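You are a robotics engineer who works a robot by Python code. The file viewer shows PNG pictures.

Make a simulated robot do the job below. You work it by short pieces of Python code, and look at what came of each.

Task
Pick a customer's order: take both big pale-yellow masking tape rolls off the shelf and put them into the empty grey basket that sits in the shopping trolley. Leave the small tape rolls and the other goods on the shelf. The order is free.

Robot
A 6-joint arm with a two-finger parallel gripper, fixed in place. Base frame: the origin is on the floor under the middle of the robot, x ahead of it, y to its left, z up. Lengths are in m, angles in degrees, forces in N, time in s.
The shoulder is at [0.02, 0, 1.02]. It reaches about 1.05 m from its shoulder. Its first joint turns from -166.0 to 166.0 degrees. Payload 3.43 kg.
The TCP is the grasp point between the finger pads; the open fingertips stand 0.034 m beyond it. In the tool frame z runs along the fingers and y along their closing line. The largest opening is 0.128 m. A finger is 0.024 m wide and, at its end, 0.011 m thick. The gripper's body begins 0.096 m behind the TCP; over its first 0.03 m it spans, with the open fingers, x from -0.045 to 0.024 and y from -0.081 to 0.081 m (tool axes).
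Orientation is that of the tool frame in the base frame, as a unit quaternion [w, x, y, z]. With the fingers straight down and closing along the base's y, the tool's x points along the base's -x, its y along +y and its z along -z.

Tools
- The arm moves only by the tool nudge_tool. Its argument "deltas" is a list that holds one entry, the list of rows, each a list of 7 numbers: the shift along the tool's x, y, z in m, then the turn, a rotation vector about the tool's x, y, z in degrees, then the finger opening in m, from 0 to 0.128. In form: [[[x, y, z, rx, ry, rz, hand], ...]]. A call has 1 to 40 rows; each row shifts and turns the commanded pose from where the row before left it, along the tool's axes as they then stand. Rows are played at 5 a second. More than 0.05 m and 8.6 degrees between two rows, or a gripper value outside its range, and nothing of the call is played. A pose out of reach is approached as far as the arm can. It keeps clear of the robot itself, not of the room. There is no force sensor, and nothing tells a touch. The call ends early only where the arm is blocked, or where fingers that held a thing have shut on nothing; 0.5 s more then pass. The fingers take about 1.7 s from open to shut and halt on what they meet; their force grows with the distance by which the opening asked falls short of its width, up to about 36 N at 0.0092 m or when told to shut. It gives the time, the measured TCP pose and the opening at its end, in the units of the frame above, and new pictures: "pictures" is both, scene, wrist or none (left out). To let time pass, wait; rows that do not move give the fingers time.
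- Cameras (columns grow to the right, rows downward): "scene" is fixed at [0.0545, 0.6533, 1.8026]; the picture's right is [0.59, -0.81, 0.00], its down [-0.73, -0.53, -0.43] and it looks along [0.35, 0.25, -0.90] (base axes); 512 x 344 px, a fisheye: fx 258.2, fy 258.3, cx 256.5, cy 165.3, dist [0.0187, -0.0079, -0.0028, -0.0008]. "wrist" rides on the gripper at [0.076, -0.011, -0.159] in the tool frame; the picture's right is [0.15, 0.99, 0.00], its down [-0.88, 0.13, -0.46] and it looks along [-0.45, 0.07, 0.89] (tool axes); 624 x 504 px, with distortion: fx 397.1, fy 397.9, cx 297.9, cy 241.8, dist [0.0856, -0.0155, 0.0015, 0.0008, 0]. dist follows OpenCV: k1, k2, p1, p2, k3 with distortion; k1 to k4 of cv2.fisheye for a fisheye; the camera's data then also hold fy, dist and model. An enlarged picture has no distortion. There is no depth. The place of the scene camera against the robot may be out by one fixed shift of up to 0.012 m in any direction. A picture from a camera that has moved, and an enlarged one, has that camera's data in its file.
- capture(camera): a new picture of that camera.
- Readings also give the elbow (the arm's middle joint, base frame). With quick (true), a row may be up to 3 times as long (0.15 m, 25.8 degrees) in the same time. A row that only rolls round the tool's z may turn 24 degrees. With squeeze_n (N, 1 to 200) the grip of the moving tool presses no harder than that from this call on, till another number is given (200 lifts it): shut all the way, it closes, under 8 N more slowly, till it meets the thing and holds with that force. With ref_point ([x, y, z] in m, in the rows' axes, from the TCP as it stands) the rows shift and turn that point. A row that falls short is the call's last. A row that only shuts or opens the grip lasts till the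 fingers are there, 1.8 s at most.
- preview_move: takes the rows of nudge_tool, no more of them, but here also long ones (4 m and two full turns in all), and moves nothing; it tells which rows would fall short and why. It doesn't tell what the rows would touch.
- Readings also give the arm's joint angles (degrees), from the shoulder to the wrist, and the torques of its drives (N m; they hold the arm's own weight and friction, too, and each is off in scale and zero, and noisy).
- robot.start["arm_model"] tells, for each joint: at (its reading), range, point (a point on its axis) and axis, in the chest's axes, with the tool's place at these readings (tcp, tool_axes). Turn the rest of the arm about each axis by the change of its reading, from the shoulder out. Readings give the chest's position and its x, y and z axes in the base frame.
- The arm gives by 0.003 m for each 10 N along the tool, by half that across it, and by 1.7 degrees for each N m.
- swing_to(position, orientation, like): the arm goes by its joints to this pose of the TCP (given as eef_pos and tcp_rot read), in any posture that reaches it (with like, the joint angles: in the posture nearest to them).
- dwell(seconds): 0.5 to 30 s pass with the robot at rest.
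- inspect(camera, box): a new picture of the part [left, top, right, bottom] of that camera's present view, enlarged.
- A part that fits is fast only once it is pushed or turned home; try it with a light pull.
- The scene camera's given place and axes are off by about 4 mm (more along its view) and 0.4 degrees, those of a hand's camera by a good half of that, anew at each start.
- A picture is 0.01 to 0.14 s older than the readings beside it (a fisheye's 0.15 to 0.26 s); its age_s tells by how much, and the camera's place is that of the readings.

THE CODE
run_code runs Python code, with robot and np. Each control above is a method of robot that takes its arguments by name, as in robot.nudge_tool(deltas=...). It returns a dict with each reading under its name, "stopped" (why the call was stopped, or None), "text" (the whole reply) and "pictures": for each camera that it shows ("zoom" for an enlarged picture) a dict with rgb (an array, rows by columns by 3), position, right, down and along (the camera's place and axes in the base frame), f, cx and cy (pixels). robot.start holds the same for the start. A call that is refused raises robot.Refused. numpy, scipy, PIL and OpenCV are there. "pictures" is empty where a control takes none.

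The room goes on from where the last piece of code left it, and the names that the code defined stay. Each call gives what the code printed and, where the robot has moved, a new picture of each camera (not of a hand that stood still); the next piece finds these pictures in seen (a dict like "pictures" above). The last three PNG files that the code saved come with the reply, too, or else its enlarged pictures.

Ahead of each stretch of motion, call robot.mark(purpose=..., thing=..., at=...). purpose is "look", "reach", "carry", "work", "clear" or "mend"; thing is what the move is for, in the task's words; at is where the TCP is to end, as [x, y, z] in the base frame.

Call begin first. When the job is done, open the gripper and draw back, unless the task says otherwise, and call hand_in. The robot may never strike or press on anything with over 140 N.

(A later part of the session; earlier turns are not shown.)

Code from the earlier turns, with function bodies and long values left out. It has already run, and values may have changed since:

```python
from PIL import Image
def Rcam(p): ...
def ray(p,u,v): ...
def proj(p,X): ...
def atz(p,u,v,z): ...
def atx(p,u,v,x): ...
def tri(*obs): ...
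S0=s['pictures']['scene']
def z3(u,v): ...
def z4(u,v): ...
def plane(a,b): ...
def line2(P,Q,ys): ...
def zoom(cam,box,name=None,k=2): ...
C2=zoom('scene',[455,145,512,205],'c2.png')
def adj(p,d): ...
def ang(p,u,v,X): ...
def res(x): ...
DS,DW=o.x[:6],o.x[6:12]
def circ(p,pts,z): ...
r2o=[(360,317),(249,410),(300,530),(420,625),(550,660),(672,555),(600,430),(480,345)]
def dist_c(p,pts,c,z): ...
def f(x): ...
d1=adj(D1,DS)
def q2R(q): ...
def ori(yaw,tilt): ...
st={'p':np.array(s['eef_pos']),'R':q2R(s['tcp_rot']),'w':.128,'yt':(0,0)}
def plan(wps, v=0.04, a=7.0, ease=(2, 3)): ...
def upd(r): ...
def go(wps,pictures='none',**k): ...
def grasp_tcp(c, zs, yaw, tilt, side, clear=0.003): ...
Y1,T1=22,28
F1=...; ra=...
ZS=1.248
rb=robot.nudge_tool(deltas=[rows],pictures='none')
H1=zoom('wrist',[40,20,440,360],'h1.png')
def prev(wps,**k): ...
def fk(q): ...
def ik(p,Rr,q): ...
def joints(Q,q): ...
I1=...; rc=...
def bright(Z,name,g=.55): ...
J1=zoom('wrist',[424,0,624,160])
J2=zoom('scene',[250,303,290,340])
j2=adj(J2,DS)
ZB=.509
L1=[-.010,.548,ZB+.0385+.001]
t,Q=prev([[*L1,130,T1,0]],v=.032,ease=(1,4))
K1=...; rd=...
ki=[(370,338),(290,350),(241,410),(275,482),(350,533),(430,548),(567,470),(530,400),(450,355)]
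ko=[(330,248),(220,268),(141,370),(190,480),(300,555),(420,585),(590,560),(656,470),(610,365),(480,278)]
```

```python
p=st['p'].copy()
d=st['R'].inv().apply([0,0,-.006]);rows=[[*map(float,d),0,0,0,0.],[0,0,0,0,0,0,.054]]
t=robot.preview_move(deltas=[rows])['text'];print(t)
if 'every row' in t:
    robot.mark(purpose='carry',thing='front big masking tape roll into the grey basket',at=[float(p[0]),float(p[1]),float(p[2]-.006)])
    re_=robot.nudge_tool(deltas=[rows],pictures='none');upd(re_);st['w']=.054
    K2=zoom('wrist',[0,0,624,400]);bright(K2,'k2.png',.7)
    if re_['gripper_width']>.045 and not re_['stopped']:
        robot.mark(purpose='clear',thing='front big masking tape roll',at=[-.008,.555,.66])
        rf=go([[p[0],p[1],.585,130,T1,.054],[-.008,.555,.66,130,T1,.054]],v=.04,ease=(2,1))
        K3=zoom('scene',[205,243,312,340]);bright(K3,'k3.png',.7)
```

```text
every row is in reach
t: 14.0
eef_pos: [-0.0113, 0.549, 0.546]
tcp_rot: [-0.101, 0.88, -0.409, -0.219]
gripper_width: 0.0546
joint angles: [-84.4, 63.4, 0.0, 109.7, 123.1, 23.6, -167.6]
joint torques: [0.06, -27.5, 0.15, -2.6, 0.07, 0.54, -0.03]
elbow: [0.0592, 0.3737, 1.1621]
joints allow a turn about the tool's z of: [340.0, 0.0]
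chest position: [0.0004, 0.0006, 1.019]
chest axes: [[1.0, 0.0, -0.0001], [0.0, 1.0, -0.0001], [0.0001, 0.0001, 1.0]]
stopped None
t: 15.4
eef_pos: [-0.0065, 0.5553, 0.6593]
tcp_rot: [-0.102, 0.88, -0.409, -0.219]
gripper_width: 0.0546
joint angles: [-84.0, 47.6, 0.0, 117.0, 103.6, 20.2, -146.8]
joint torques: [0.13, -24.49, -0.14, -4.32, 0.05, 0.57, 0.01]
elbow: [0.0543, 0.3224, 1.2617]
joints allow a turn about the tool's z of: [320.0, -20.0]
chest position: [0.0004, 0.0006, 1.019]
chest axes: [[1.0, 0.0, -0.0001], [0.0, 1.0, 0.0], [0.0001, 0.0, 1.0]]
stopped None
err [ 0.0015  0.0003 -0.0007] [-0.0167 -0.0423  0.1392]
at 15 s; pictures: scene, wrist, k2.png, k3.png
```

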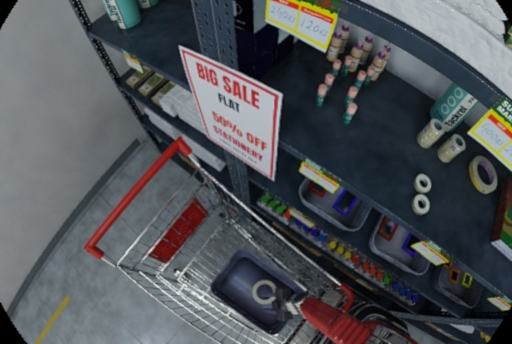

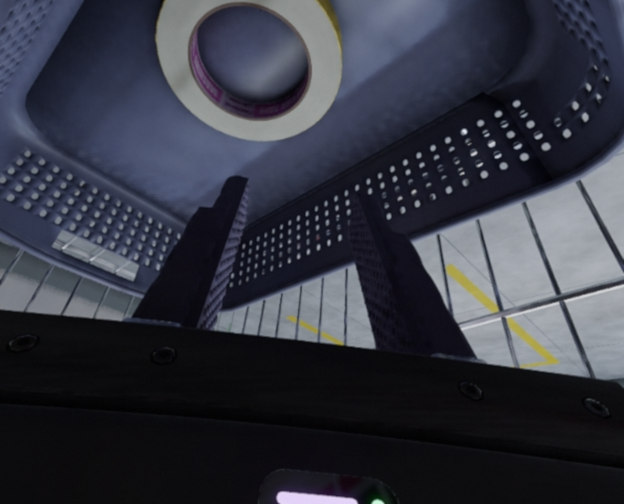

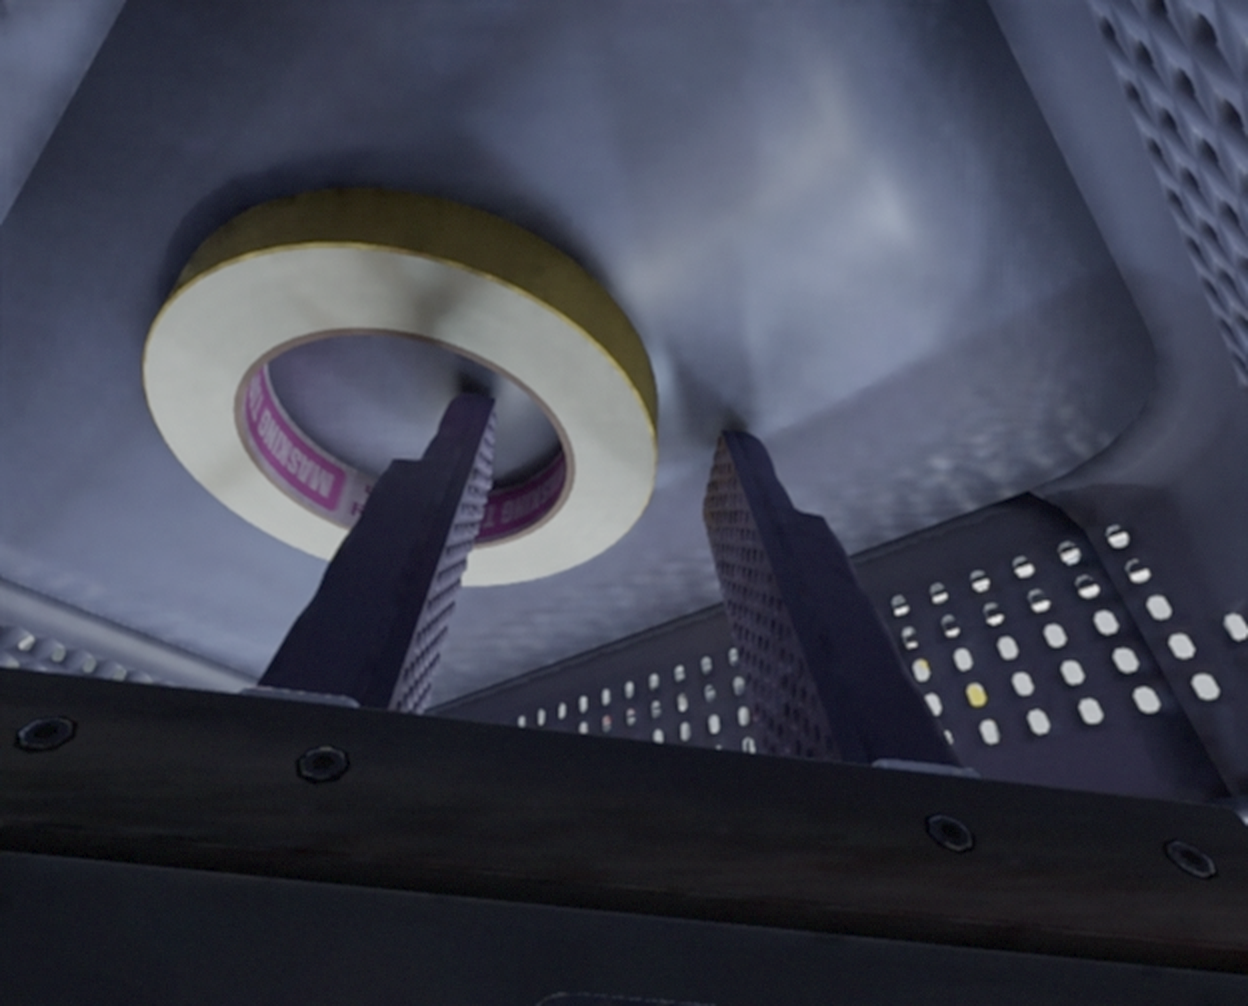

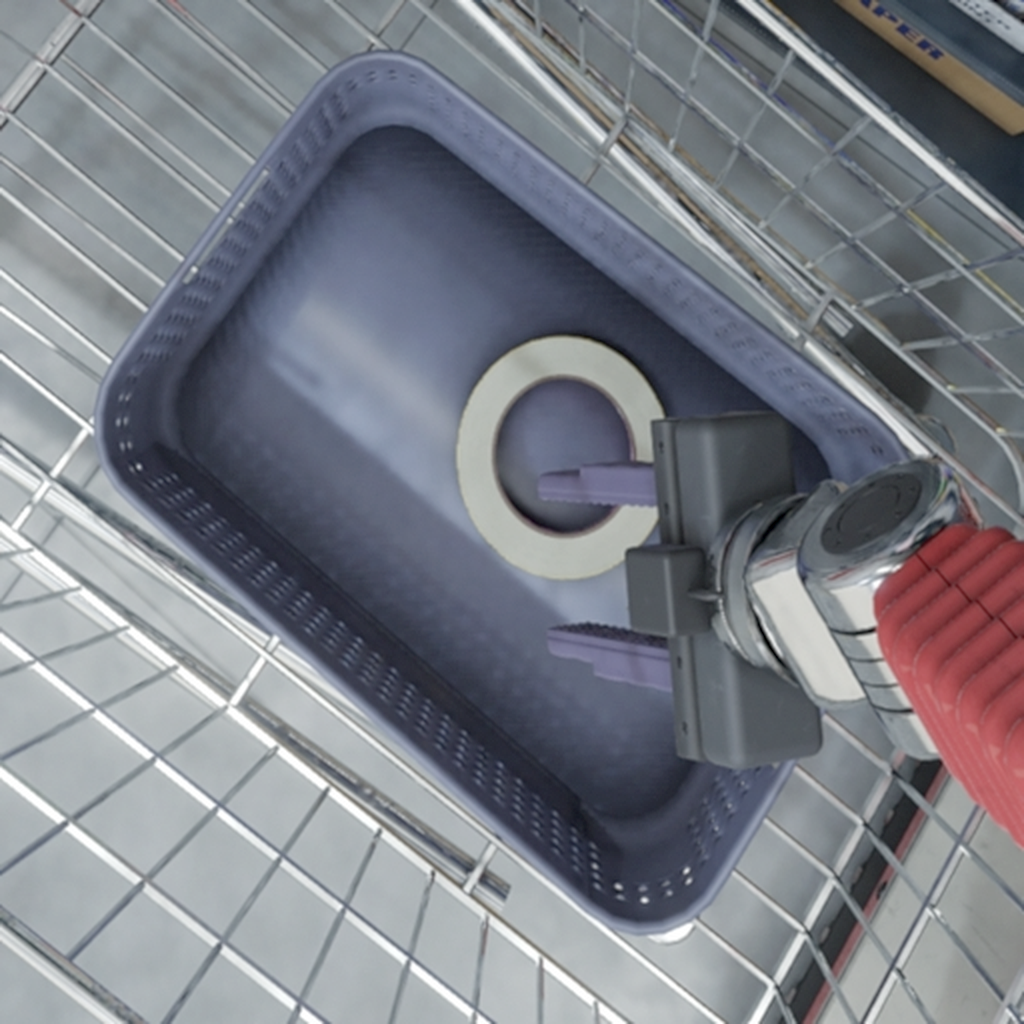

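```python
Y2,T2=22,35
G2=grasp_tcp([.640,.230],ZS,Y2,T2,+1);P2=G2+[-.012,-.001,.029];print(G2,P2)
W=.054
w3=[[.0,.568,.79,127,29,W],[.018,.575,.93,120,30,W],[.08,.54,1.13,98,32,W],[.19,.43,1.285,62,34,W],[.32,.33,1.315,34,T2,W],[.46,.283,1.315,25,T2,W],[*P2,Y2,T2,W]]
t,Q=prev(w3,v=.044,ease=(1,4));print(t,len(Q));q=joints(Q,rf['joint angles']);print(fk(q)[2])
```

```text
[0.6051 0.2682 1.2857] [0.5931 0.2672 1.3147]
every row is in reach 30
[ -0.006   0.558   0.681 129.727  28.169] [ -84.   45.  118.   99.   20. -141.] [0.07  0.467 0.902]
[ -0.004   0.562   0.724 128.872  28.501] [ -84.   40.  119.   88.   20. -129.] [0.071 0.469 0.944]
[ -0.002   0.566   0.767 127.712  28.826] [ -84.   34.  119.   76.   20. -115.] [0.072 0.471 0.987]
[  0.002   0.569   0.81  126.328  29.141] [ -83.   29.  119.   65.   21. -102.] [0.074 0.471 1.029]
[  0.006   0.572   0.853 124.497  29.435] [-83.  24. 119.  55.  23. -90.] [0.076 0.471 1.071]
[  0.012   0.574   0.895 122.2    29.732] [-83.  20. 118.  46.  26. -78.] [0.079 0.469 1.113]
[  0.019   0.575   0.938 119.452  30.066] [-83.  15. 117.  39.  29. -68.] [0.081 0.465 1.155]
[  0.029   0.572   0.98  116.053  30.44 ] [-82.  11. 116.  33.  32. -59.] [0.085 0.458 1.196]
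[  0.04    0.566   1.021 112.02   30.837] [-81.   7. 114.  27.  35. -50.] [0.088 0.447 1.237]
[  0.053   0.558   1.062 107.428  31.251] [-81.   3. 113.  22.  38. -41.] [0.092 0.434 1.276]
[  0.068   0.548   1.101 102.282  31.675] [-80.  -1. 111.  18.  41. -33.] [0.096 0.42  1.315]
[ 0.084  0.537  1.139 96.51  32.106] [-79.  -4. 109.  13.  44. -25.] [0.099 0.404 1.352]
[ 0.102  0.521  1.176 90.292 32.517] [-78.  -7. 107.   9.  48. -16.] [0.103 0.386 1.387]
[ 0.12   0.502  1.209 83.751 32.907] [-77. -10. 105.   5.  52.  -9.] [0.106 0.366 1.42 ]
[ 0.141  0.48   1.24  76.914 33.283] [-76. -12. 104.   1.  56.  -2.] [0.109 0.346 1.45 ]
[ 0.162  0.457  1.265 70.046 33.63 ] [-74. -14. 102.  -2.  59.   4.] [0.115 0.326 1.474]
[ 0.186  0.434  1.283 63.177 33.949] [-72. -16. 101.  -5.  62.  10.] [0.122 0.309 1.491]
[ 0.211  0.411  1.294 56.307 34.245] [-69. -17. 100.  -8.  64.  14.] [0.133 0.294 1.501]
[ 0.237  0.388  1.302 49.437 34.532] [-66. -18. 100. -10.  65.  18.] [0.145 0.28  1.509]
[ 0.267  0.364  1.31  42.565 34.792] [-62. -18.  99. -12.  67.  21.] [0.161 0.267 1.516]
[ 0.302  0.34   1.314 36.227 34.975] [-57. -18.  98. -13.  67.  22.] [0.186 0.255 1.52 ]
[ 0.341  0.32   1.315 31.996 35.   ] [-51. -17.  97. -12.  67.  20.] [0.219 0.244 1.521]
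[ 0.381  0.304  1.315 28.912 35.   ] [-45. -14.  95. -10.  66.  17.] [0.255 0.235 1.521]
[ 0.422  0.291  1.315 26.551 35.   ] [-40. -11.  92.  -8.  65.  14.] [0.293 0.227 1.521]
[ 0.464  0.282  1.315 24.851 35.   ] [-35.  -7.  88.  -7.  64.  11.] [0.334 0.222 1.521]
[ 0.507  0.275  1.315 23.52  35.   ] [-31.  -2.  83.  -5.  64.   9.] [0.375 0.218 1.521]
[ 0.541  0.271  1.315 22.669 35.   ] [-29.   2.  79.  -4.  64.   7.] [0.409 0.215 1.52 ]
[ 0.567  0.268  1.315 22.226 35.   ] [-27.   5.  75.  -3.  65.   6.] [0.434 0.214 1.52 ]
[ 0.584  0.267  1.315 22.048 35.   ] [-26.   8.  72.  -3.  65.   5.] [0.451 0.213 1.52 ]
[ 0.593  0.267  1.315 22.    35.   ] [-26.   9.  71.  -2.  66.   4.] [0.46  0.213 1.52 ]
[[0.0203 0.0005 0.8455]
 [0.0203 0.0005 1.0205]
 [0.0367 0.0085 1.1386]
 [0.1107 0.0443 1.4081]
 [0.2179 0.0962 1.4708]
 [0.4596 0.2133 1.5203]
 [0.4968 0.2283 1.463 ]]
at 15 s; pictures: scene, wrist
```

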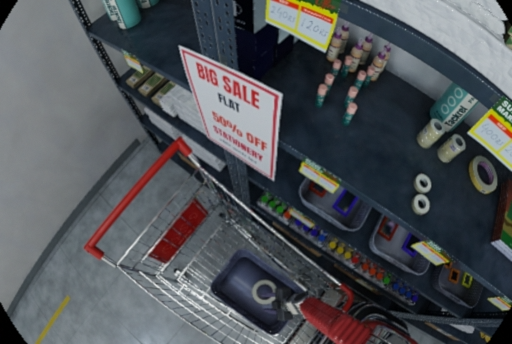

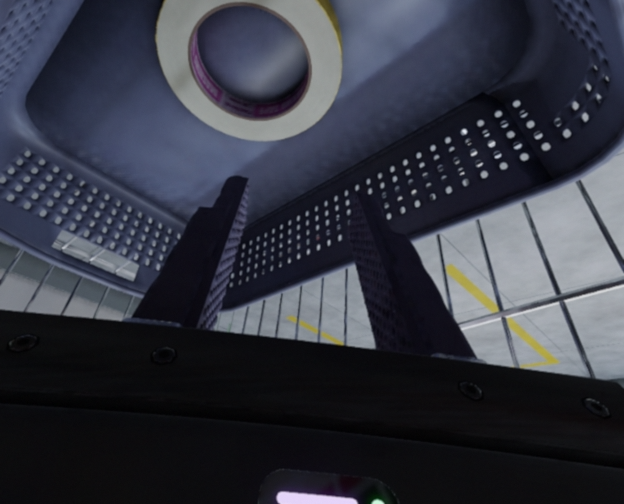

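```python
robot.mark(purpose='reach',thing='rear big masking tape roll',at=[float(x) for x in G2])
rg=go(w3,v=.044,ease=(1,4));print(fk(rg['joint angles'])[0])
M1=zoom('wrist',[60,40,460,360],'m1.png')
M2=zoom('scene',[430,120,512,250],'m2.png')
```

```text
t: 21.8
eef_pos: [0.5911, 0.2625, 1.3144]
tcp_rot: [0.296, -0.178, 0.936, 0.059]
gripper_width: 0.0546
joint angles: [-25.4, 8.2, 0.0, 71.5, -2.1, 65.3, 4.1]
joint torques: [0.52, -17.5, -0.01, -10.35, -0.18, -0.79, -0.01]
elbow: [0.1098, 0.0397, 1.4084]
joints allow a turn about the tool's z of: [160.0, -170.0]
chest position: [0.0006, 0.0005, 1.019]
chest axes: [[1.0, 0.0, -0.0003], [0.0, 1.0, 0.0], [0.0003, 0.0, 1.0]]
stopped None
err [-0.002  -0.0047 -0.0003] [ 0.3272 -0.0345 -0.3734]
[0.5915 0.2624 1.315 ]
at 22 s; pictures: scene, wrist, m1.png, m2.png
```

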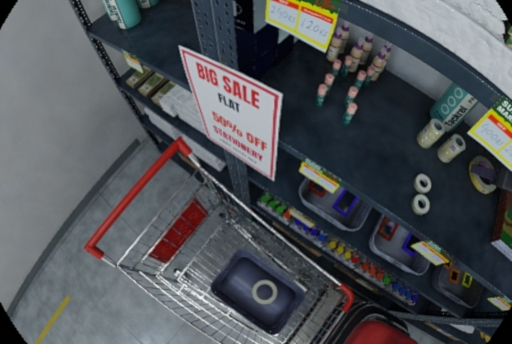

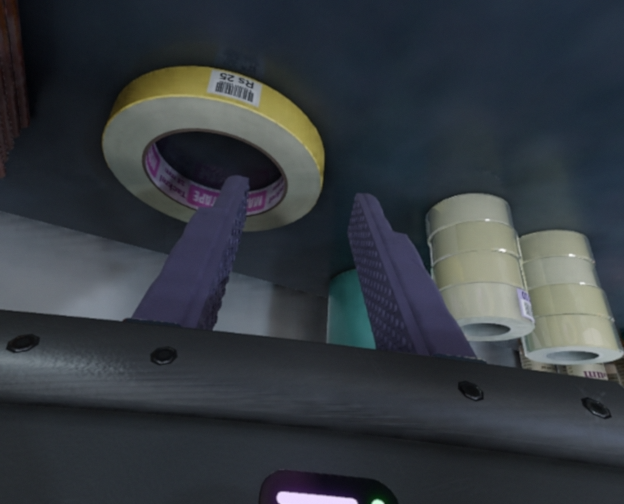

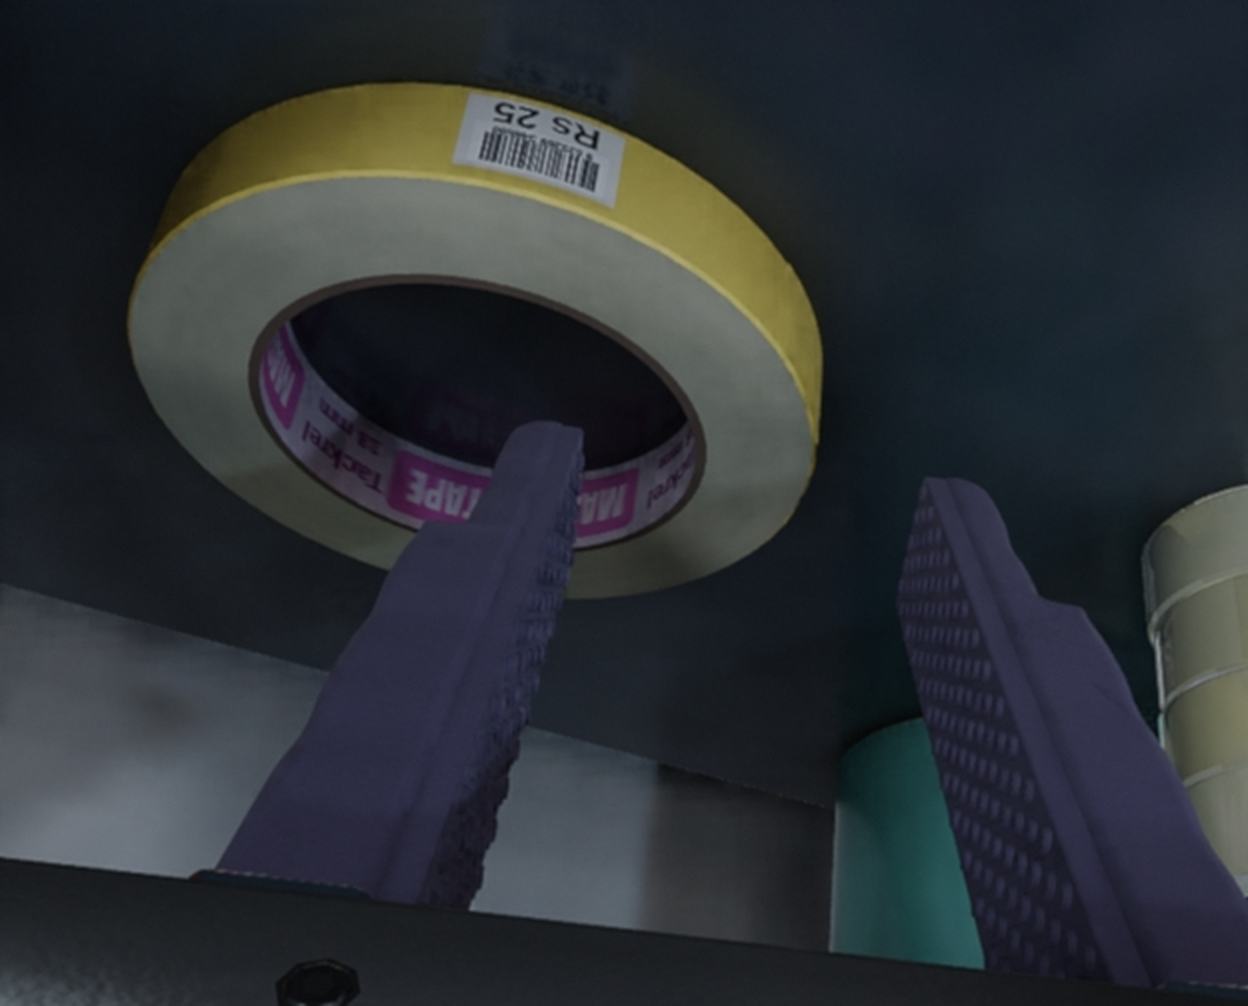

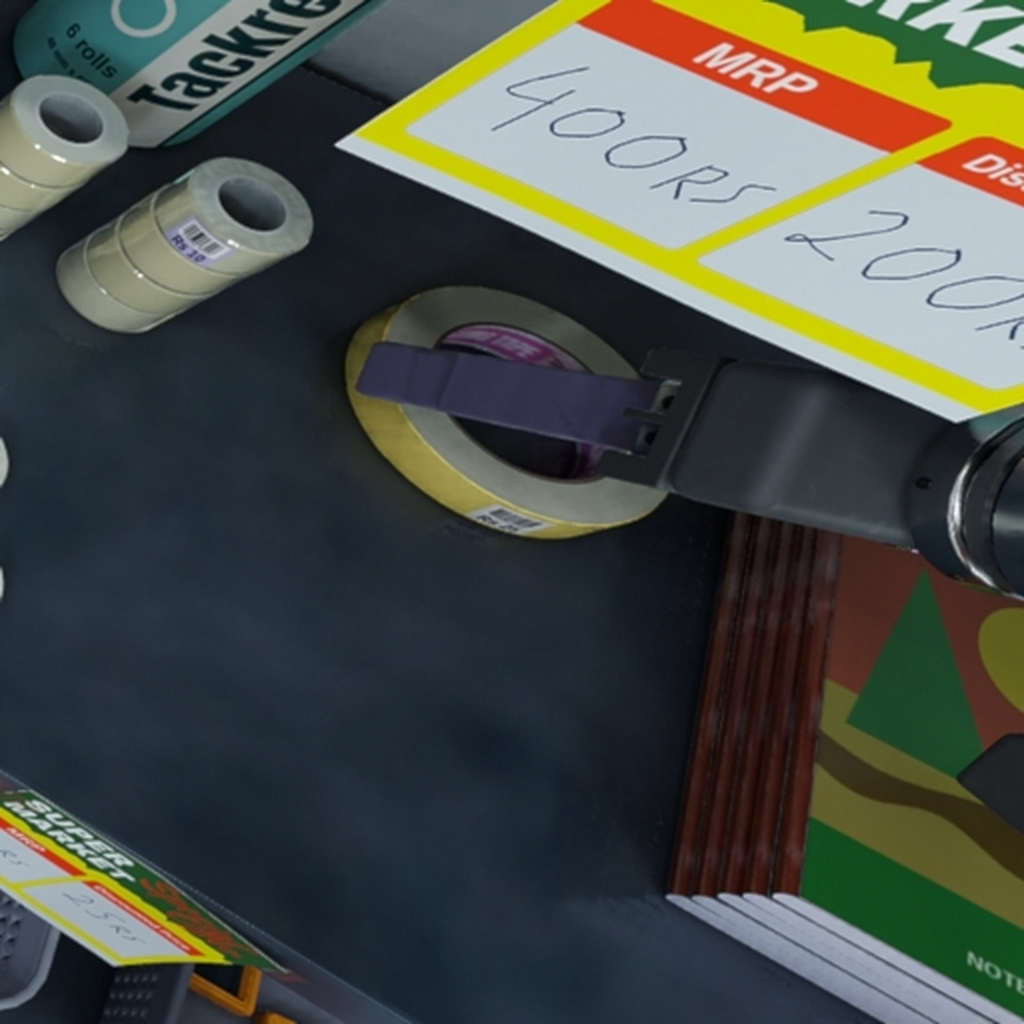

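```python
mo=[(370,173),(250,190),(160,246),(129,325),(170,432),(290,527),(590,597),(720,570),(812,465),(780,350),(680,260),(540,197)]
mi=[(420,283),(330,299),(261,370),(295,455),(390,520),(630,536),(695,450),(650,368),(540,304)]
for z in (1.260,1.263,1.266,1.269):
    print(z,circ(M1,mo,z),circ(M1,mi,z),'scene',circ(adj(C2,DS),r2o,z))
p,R=st['p'],st['R']
for uv in [(582,430),(924,478),(898,603)]:
    o,d=ray(M1,*uv);o=R.inv().apply(o-p);d=R.inv().apply(d);print(o+d*(.034-o[2])/d[2])
print(o)
for nm,P,r_ in(('F1',F1,ra),('H1',H1,rb),('I1',I1,rc),('K1',K1,rd),('K2',K2,re_),('M1',M1,rg)):
    print(nm,q2R(r_['tcp_rot']).inv().apply(P['position']-np.array(r_['eef_pos'])))
```

```text
1.26 (array([0.6491, 0.2342]), np.float64(0.1246), np.float64(0.00021)) (array([0.6501, 0.2346]), np.float64(0.0812), np.float64(0.00017)) scene (array([0.6454, 0.2264]), np.float64(0.118), np.float64(0.00056))
1.263 (array([0.6449, 0.2333]), np.float64(0.122), np.float64(0.0002)) (array([0.6458, 0.2337]), np.float64(0.0794), np.float64(0.00016)) scene (array([0.6421, 0.2287]), np.float64(0.1173), np.float64(0.00055))
1.266 (array([0.6407, 0.2325]), np.float64(0.1193), np.float64(0.0002)) (array([0.6416, 0.2329]), np.float64(0.0777), np.float64(0.00016)) scene (array([0.6389, 0.2311]), np.float64(0.1167), np.float64(0.00055))
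1.269 (array([0.6365, 0.2316]), np.float64(0.1167), np.float64(0.00019)) (array([0.6373, 0.232 ]), np.float64(0.076), np.float64(0.00016)) scene (array([0.6356, 0.2335]), np.float64(0.116), np.float64(0.00055))
[ 0.0112 -0.0267  0.034 ]
[0.0112 0.0289 0.034 ]
[-0.0115  0.0293  0.034 ]
[ 0.0773 -0.0115 -0.16  ]
F1 [ 0.0786 -0.0109 -0.1607]
H1 [ 0.0776 -0.0112 -0.1613]
I1 [ 0.0746 -0.0084 -0.1598]
K1 [ 0.0752 -0.0104 -0.1594]
K2 [ 0.0759 -0.0111 -0.1591]
M1 [ 0.0773 -0.0115 -0.16  ]
at 22 s; pictures: none, as the robot has not moved
```

```python
G2=grasp_tcp([.640,.2323],1.2485,Y2,T2,+1)-ori(Y2,T2).apply([0,.001,0])
robot.mark(purpose='reach',thing='rear big masking tape roll',at=[float(x) for x in G2])
rows,Q=plan([[*G2,Y2,T2,.05]],v=.016,ease=(1,2))
rows.append([0,0,0,0,0,0,0.])
rh=robot.nudge_tool(deltas=[rows],pictures='none');upd(rh);st['w']=0.;print(G2,fk(rh['joint angles'])[0])
N1=zoom('wrist',[40,20,440,360],'n1.png')
N2=zoom('scene',[205,243,312,340]);bright(N2,'n2.png',.7)
```

```text
t: 23.8
eef_pos: [0.6066, 0.2691, 1.2852]
tcp_rot: [0.293, -0.185, 0.936, 0.056]
gripper_width: 0.0232
joint angles: [-25.5, 10.0, 0.0, 73.2, -2.4, 62.3, 3.8]
joint torques: [-0.29, -17.55, -0.05, -11.14, -0.16, -0.82, 0.06]
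elbow: [0.1197, 0.0468, 1.406]
joints allow a turn about the tool's z of: [160.0, -170.0]
chest position: [0.0006, 0.0005, 1.019]
chest axes: [[1.0, 0.0, -0.0003], [0.0, 1.0, 0.0], [0.0003, 0.0, 1.0]]
stopped None
[0.6055 0.2696 1.2862] [0.6063 0.2696 1.2867]
at 24 s; pictures: scene, wrist, n1.png, n2.png
```

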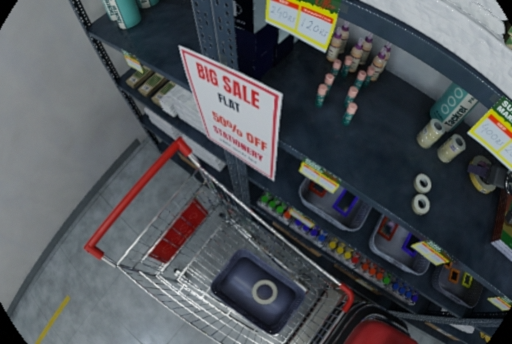

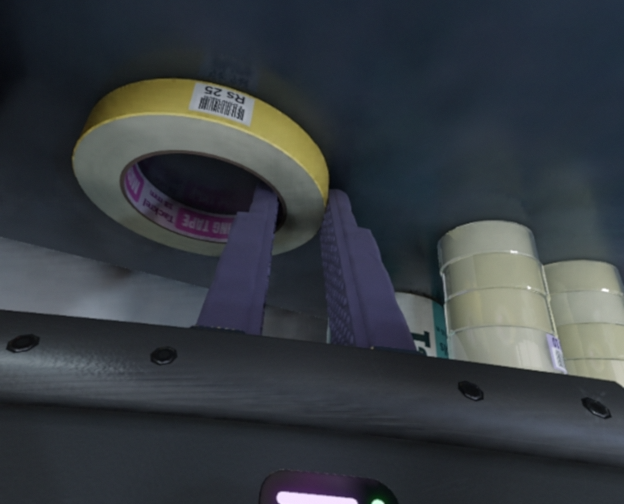

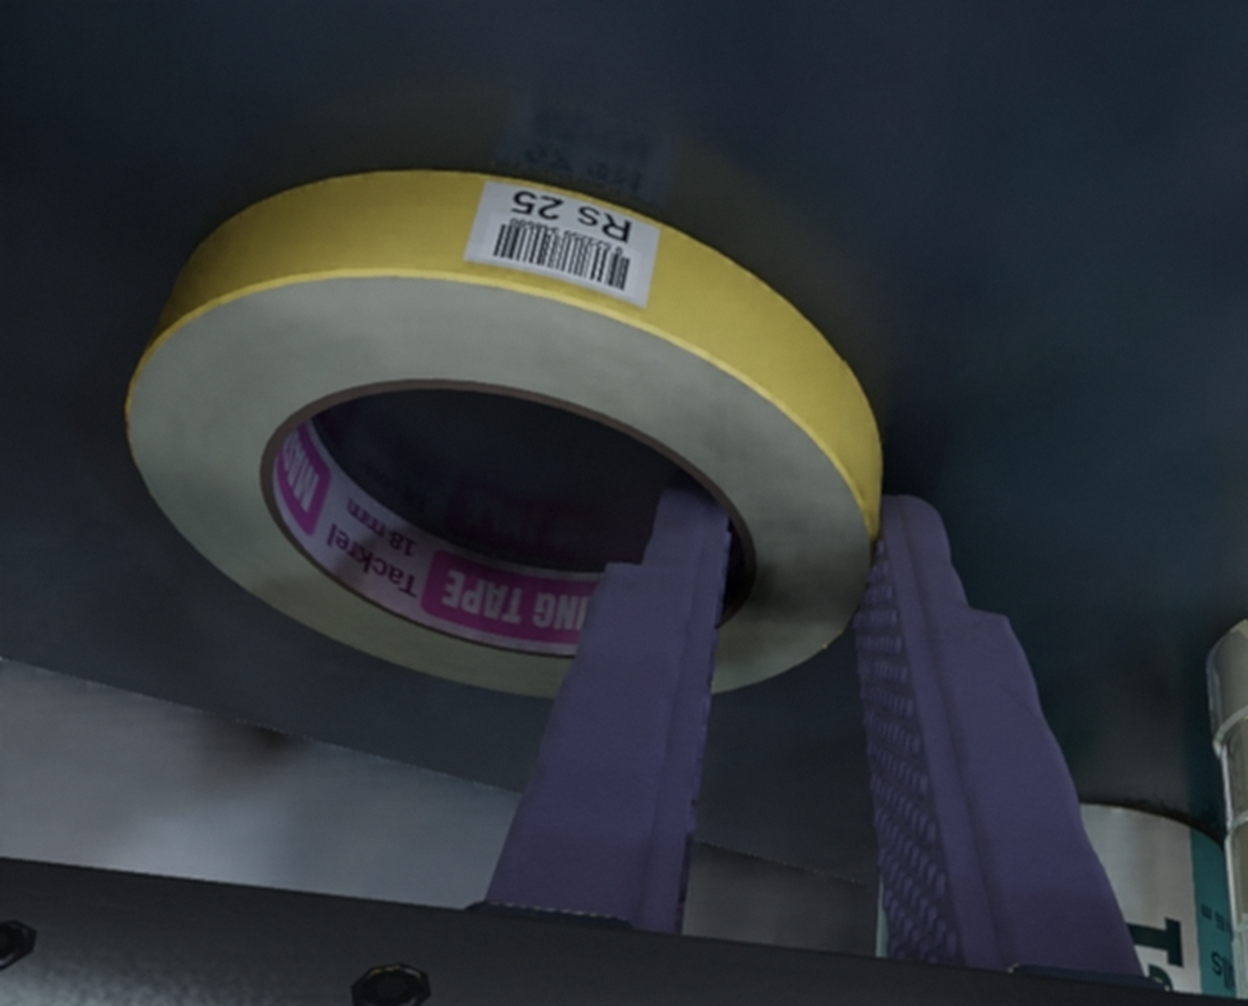

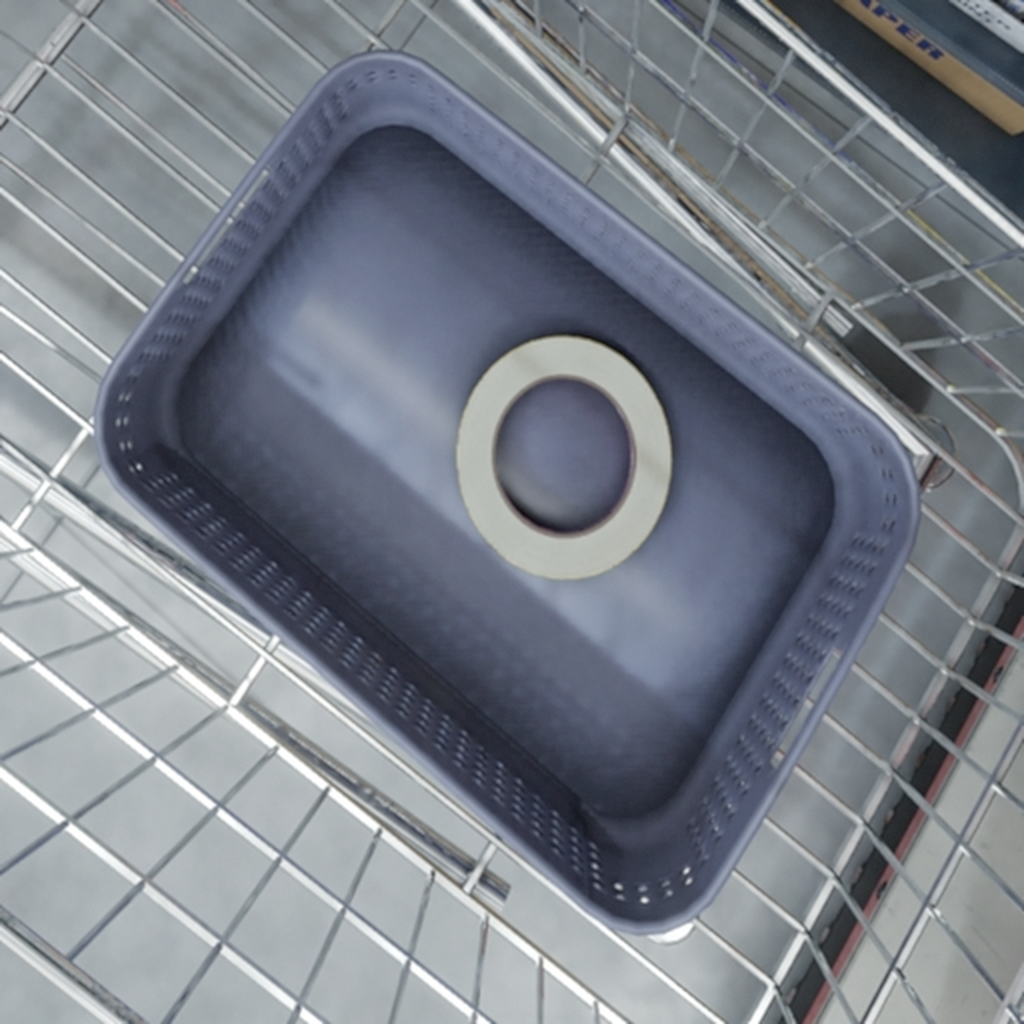

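```python
grip2=dict(p=st['p'].copy(),R=st['R'])
print(circ(adj(N2,DS),[(565,335),(457,457),(565,579),(672,457),(490,370),(640,544)],.525))
L2=[-.047,.670,.545]
w4=[[.594,.270,1.308,Y2,T2,0],[.46,.285,1.315,25,T2,0],[.32,.335,1.315,35,T2,0],[.185,.45,1.285,64,T2,0],[.065,.575,1.13,100,T2,0],[-.005,.645,.92,122,T2,0],[-.04,.668,.72,129,T2,0],[L2[0],L2[1],.595,130,T2,0]]
t,Q=prev(w4,v=.043,ease=(3,3));print(t,len(Q));q=joints(Q[8:],rh['joint angles'])
t2,_=prev(w4+[[*L2,130,T2,0]],v=.045,ease=(2,2));print(t2)
if 'every row' in t and 'every row' in t2:
    robot.mark(purpose='carry',thing='rear big masking tape roll to the grey basket',at=L2)
    ri=go(w4,v=.043,ease=(3,3));print(fk(ri['joint angles'])[0])
    O1=zoom('wrist',[0,0,624,400]);bright(O1,'o1.png',.7)
    O2=zoom('scene',[205,243,312,340]);bright(O2,'o2.png',.7)
```

```text
(array([0.0168, 0.5881]), np.float64(0.1184), np.float64(0.00031))
every row is in reach 34
[ 0.316  0.337  1.315 35.443 35.   ] [-55. -17.  97. -12.  67.  21.] [0.199 0.254 1.521]
[ 0.281  0.36   1.312 40.865 35.   ] [-60. -18.  98. -12.  67.  21.] [0.172 0.266 1.518]
[ 0.25   0.387  1.306 47.521 35.   ] [-65. -17.  99. -11.  65.  19.] [0.153 0.281 1.512]
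[ 0.222  0.414  1.299 54.368 35.   ] [-68. -16.  99.  -9.  63.  16.] [0.138 0.297 1.504]
[ 0.196  0.44   1.289 61.216 35.   ] [-71. -15.  99.  -7.  61.  11.] [0.126 0.313 1.495]
[ 0.17   0.465  1.277 68.063 35.   ] [-74. -13. 100.  -4.  59.   7.] [0.116 0.331 1.482]
[ 0.145  0.489  1.256 74.91  35.   ] [-76. -12. 101.  -1.  55.   1.] [0.108 0.35  1.461]
[ 0.123  0.513  1.229 81.628 35.   ] [-78.  -9. 103.   3.  51.  -5.] [0.102 0.371 1.435]
[ 0.103  0.535  1.199 87.946 35.   ] [-79.  -7. 104.   7.  48. -12.] [0.098 0.391 1.405]
[ 0.084  0.555  1.167 93.877 35.   ] [-80.  -3. 106.  12.  44. -20.] [0.094 0.411 1.373]
[ 0.067  0.573  1.134 99.411 35.   ] [-81.   0. 107.  16.  41. -28.] [0.09  0.431 1.339]
[  0.051   0.59    1.099 104.535  35.   ] [-82.   4. 108.  22.  38. -37.] [0.087 0.45  1.304]
[  0.036   0.605   1.062 109.269  35.   ] [-82.   8. 108.  27.  35. -45.] [0.084 0.469 1.268]
[  0.023   0.618   1.025 113.551  35.   ] [-83.  12. 108.  33.  33. -55.] [0.081 0.486 1.23 ]
[  0.012   0.63    0.986 117.3    35.   ] [-83.  17. 108.  39.  31. -64.] [0.078 0.502 1.191]
[  0.001   0.64    0.946 120.399  35.   ] [-84.  21. 108.  45.  29. -73.] [0.074 0.516 1.152]
[ -0.008   0.647   0.906 122.723  35.   ] [-85.  26. 108.  52.  27. -81.] [0.07  0.526 1.112]
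[ -0.017   0.654   0.866 124.663  35.   ] [-85.  31. 107.  59.  25. -90.] [0.065 0.535 1.071]
[ -0.025   0.66    0.825 126.332  35.   ] [-86.  36. 106.  66.  24. -99.] [0.06  0.544 1.03 ]
[ -0.032   0.664   0.783 127.685  35.   ] [ -86.   41.  105.   74.   23. -108.] [0.056 0.55  0.989]
[ -0.038   0.667   0.742 128.662  35.   ] [ -87.   46.  103.   81.   23. -117.] [0.052 0.555 0.947]
[ -0.042   0.669   0.7   129.245  35.   ] [ -87.   51.  101.   89.   23. -125.] [0.049 0.557 0.906]
[ -0.045   0.669   0.658 129.691  35.   ] [ -87.   56.   99.   95.   23. -133.] [0.047 0.559 0.864]
[ -0.046   0.67    0.627 129.916  35.   ] [ -87.   60.   97.  100.   23. -138.] [0.046 0.559 0.832]
[ -0.047   0.67    0.606 129.99   35.   ] [ -87.   63.   95.  102.   23. -140.] [0.046 0.56  0.811]
[ -0.047   0.67    0.595 130.     35.   ] [ -87.   64.   95.  104.   24. -142.] [0.046 0.56  0.801]
every row is in reach
t: 31.1
eef_pos: [-0.0437, 0.6735, 0.5934]
tcp_rot: [-0.128, 0.863, -0.407, -0.271]
gripper_width: 0.0231
joint angles: [-87.3, 64.1, 0.0, 93.8, 102.1, 23.1, -139.7]
joint torques: [-0.63, -30.46, 0.1, -6.14, 0.21, 0.55, -0.03]
elbow: [0.0363, 0.3757, 1.1595]
joints allow a turn about the tool's z of: [310.0, -30.0]
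chest position: [0.0003, 0.0006, 1.019]
chest axes: [[1.0, 0.0, 0.0], [0.0, 1.0, -0.0001], [0.0, 0.0001, 1.0]]
stopped None
err [ 0.0033  0.0035 -0.0016] [-0.0833 -0.0941 -0.5042]
[-0.0442  0.6744  0.5954]
at 31 s; pictures: scene, wrist, o1.png, o2.png
```

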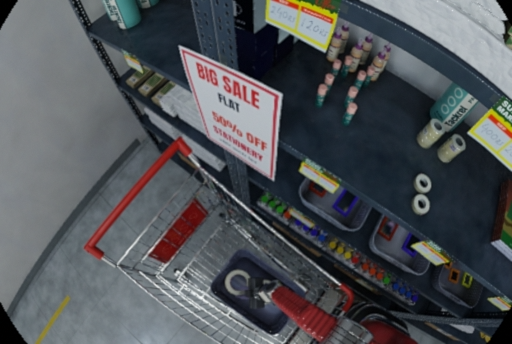

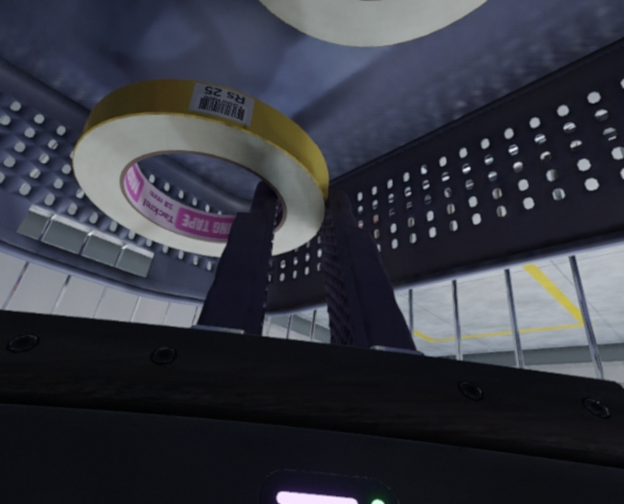

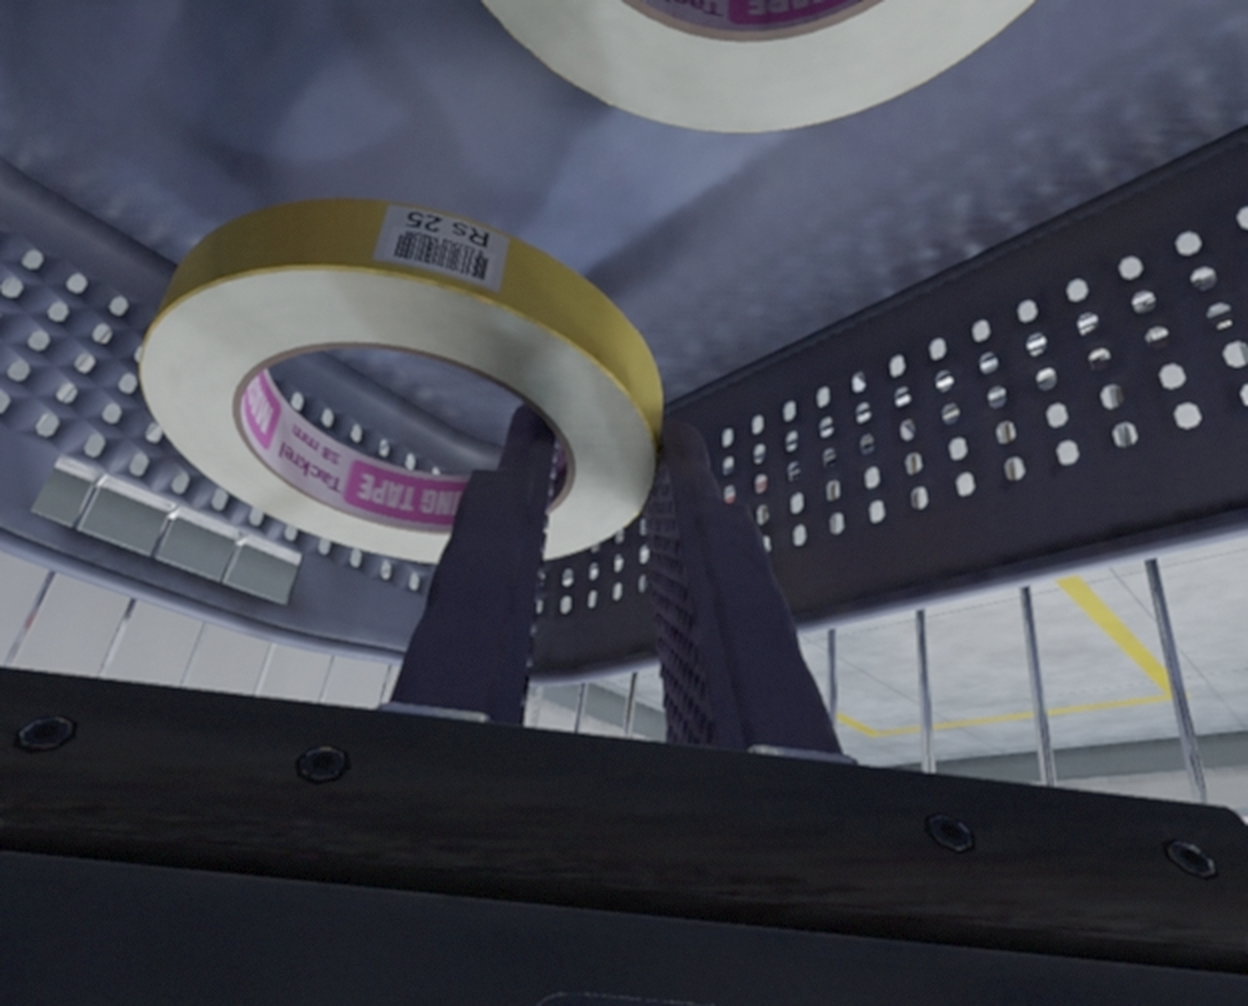

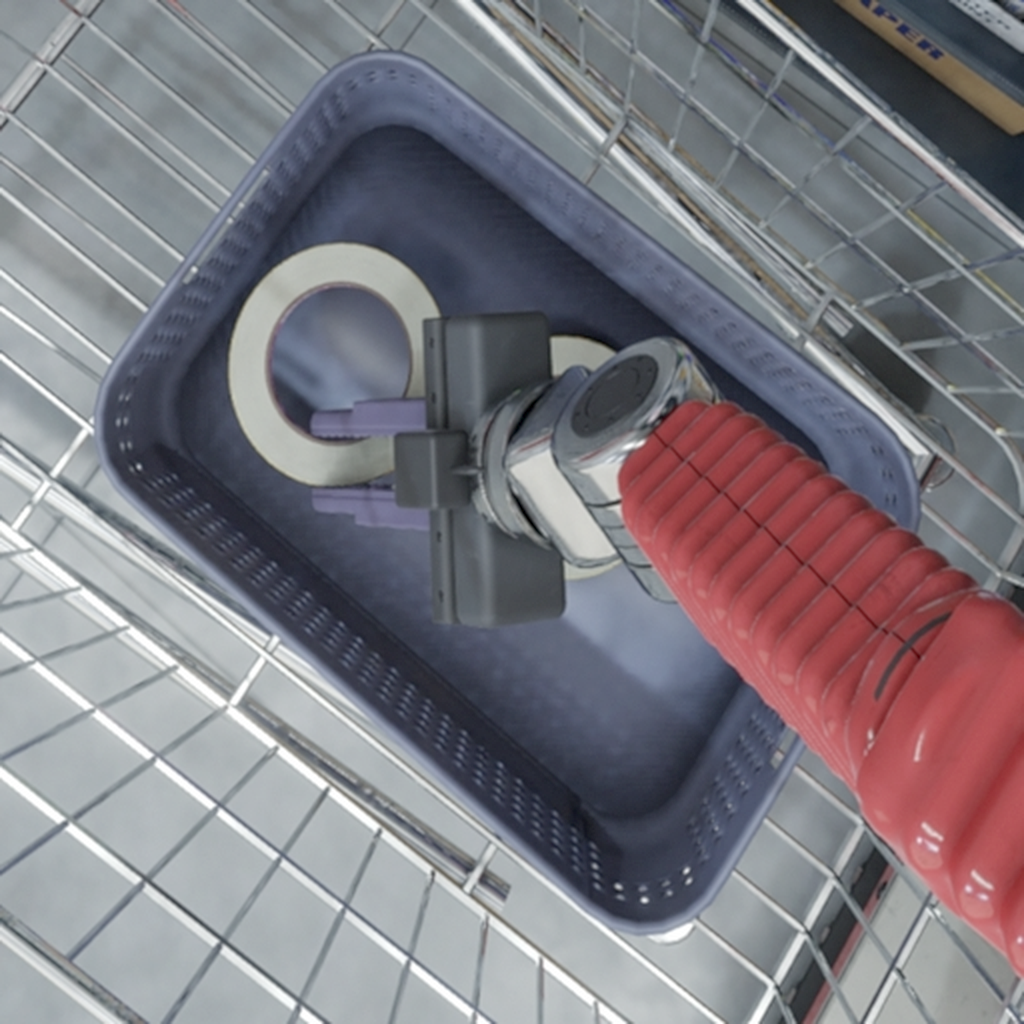

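```python
oo=[(320,266),(220,279),(141,370),(190,468),(300,535),(420,562),(590,545),(658,465),(610,372),(480,295)]
for z in(.571,.574,.577): print('held',z,circ(O1,oo,z),circ(adj(O2,DS),[(335,242),(229,365),(335,486),(260,280),(262,455),(415,282)],z))
o1=[(484,2),(530,55),(610,105),(745,132),(870,106),(970,55),(1033,2)]
for z in(.522,.525,.528): print('first',z,circ(O1,o1,z))
for z in(.504,.507,.51): print(z,[atz(O1,*p,z)[:2] for p in [(5,160),(170,255),(680,400),(1240,128)]])
```

```text
held 0.571 (array([-0.0265,  0.7218]), np.float64(0.124), np.float64(0.00096)) (array([-0.0189,  0.7161]), np.float64(0.1172), np.float64(0.0007))
held 0.574 (array([-0.0241,  0.7175]), np.float64(0.1207), np.float64(0.00094)) (array([-0.0187,  0.7159]), np.float64(0.117), np.float64(0.00069))
held 0.577 (array([-0.0218,  0.7131]), np.float64(0.1173), np.float64(0.00091)) (array([-0.0185,  0.7158]), np.float64(0.1167), np.float64(0.00069))
first 0.522 (array([0.011 , 0.5896]), np.float64(0.1202), np.float64(0.00027))
first 0.525 (array([0.0119, 0.5891]), np.float64(0.1179), np.float64(0.00026))
first 0.528 (array([0.0128, 0.5886]), np.float64(0.1157), np.float64(0.00026))
0.504 [array([0.0715, 0.7873]), array([0.0286, 0.7861]), array([-0.1164,  0.7103]), array([-0.1153,  0.5515])]
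0.507 [array([0.0713, 0.7835]), array([0.0291, 0.7823]), array([-0.1134,  0.7078]), array([-0.1123,  0.5517])]
0.51 [array([0.0711, 0.7796]), array([0.0296, 0.7785]), array([-0.1105,  0.7053]), array([-0.1094,  0.5518])]
at 31 s; pictures: none, as the robot has not moved
```

```python
p=st['p'].copy();E2=p+[0,-.001,-.0502]
rows,Q=plan([[*E2,130,T2,0]],v=.022,ease=(1,3));rows.append([0,0,0,0,0,0,.05])
t=robot.preview_move(deltas=[rows])['text'];print(t)
if 'every row' in t:
    robot.mark(purpose='carry',thing='rear big masking tape roll into the grey basket',at=[float(x) for x in E2])
    rj=robot.nudge_tool(deltas=[rows],pictures='none');upd(rj);st['w']=.05
    Q1=zoom('scene',[205,243,312,340]);bright(Q1,'q1.png',.7)
```

```text
every row is in reach
t: 32.9
eef_pos: [-0.0448, 0.6731, 0.5435]
tcp_rot: [-0.129, 0.865, -0.401, -0.273]
gripper_width: 0.0502
joint angles: [-87.2, 70.5, 0.0, 89.6, 107.3, 24.1, -146.2]
joint torques: [0.1, -31.04, 0.04, -4.64, 0.26, 0.51, -0.05]
elbow: [0.0383, 0.3885, 1.1167]
joints allow a turn about the tool's z of: [320.0, -20.0]
chest position: [0.0003, 0.0006, 1.019]
chest axes: [[1.0, 0.0, 0.0], [0.0, 1.0, -0.0001], [0.0, 0.0001, 1.0]]
stopped None
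at 33 s; pictures: scene, wrist, q1.png
```

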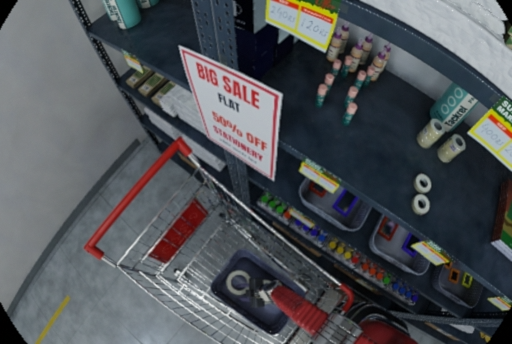

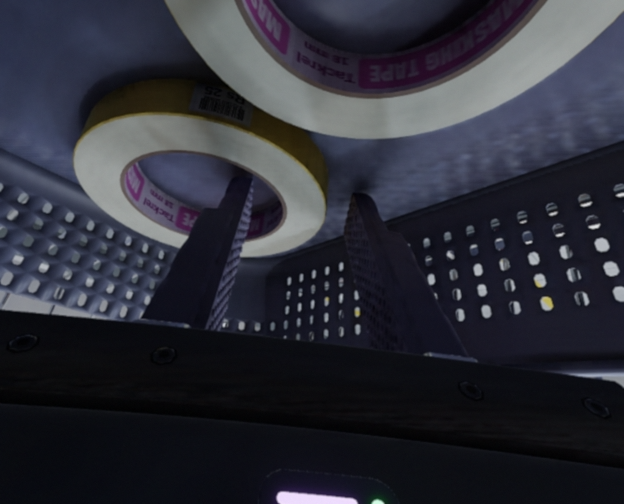

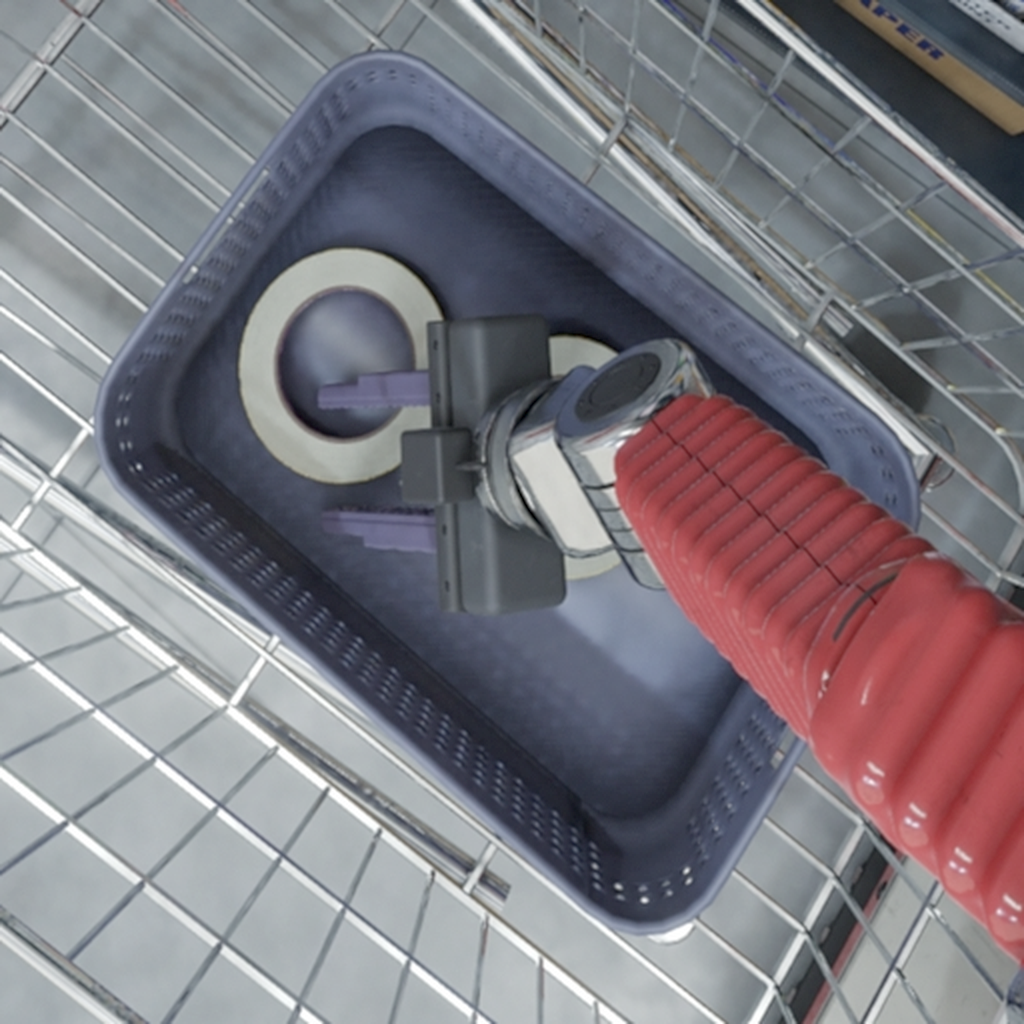

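```python
p=st['p'].copy()
w5=[[p[0]+.001,p[1]-.001,.585,130,T2,.05],[-.035,.662,.66,129,T2,.056],[.03,.57,.98,118,T2,.128]]
t,Q=prev(w5,v=.042,ease=(2,3));print(t)
if 'every row' in t:
    robot.mark(purpose='clear',thing='rear big masking tape roll',at=[.03,.57,.98])
    rk=go(w5,v=.042,ease=(2,3))
    R1=zoom('scene',[205,243,312,340]);bright(R1,'r1.png',.7)
    S1=robot.capture(camera='scene')['pictures']['scene']
    Image.fromarray(np.vstack([S0['rgb'],S1['rgb']])).resize((1024,1376),Image.LANCZOS).save('r2.png')
```

```text
every row is in reach
t: 36.1
eef_pos: [0.0299, 0.5688, 0.9803]
tcp_rot: [-0.155, 0.818, -0.49, -0.26]
gripper_width: 0.1277
joint angles: [-79.9, 10.2, 0.0, 118.3, 44.9, 30.5, -73.6]
joint torques: [-0.18, -16.28, -0.18, -9.47, 0.25, -0.16, 0.03]
elbow: [0.0399, 0.1086, 1.4042]
joints allow a turn about the tool's z of: [240.0, -100.0]
chest position: [0.0004, 0.0006, 1.019]
chest axes: [[1.0, 0.0, -0.0001], [0.0, 1.0, -0.0001], [0.0001, 0.0001, 1.0]]
stopped None
err [-0.0001 -0.0012  0.0003] [0.1645 0.167  0.177 ]
at 36 s; pictures: scene, wrist, r1.png, r2.png
```

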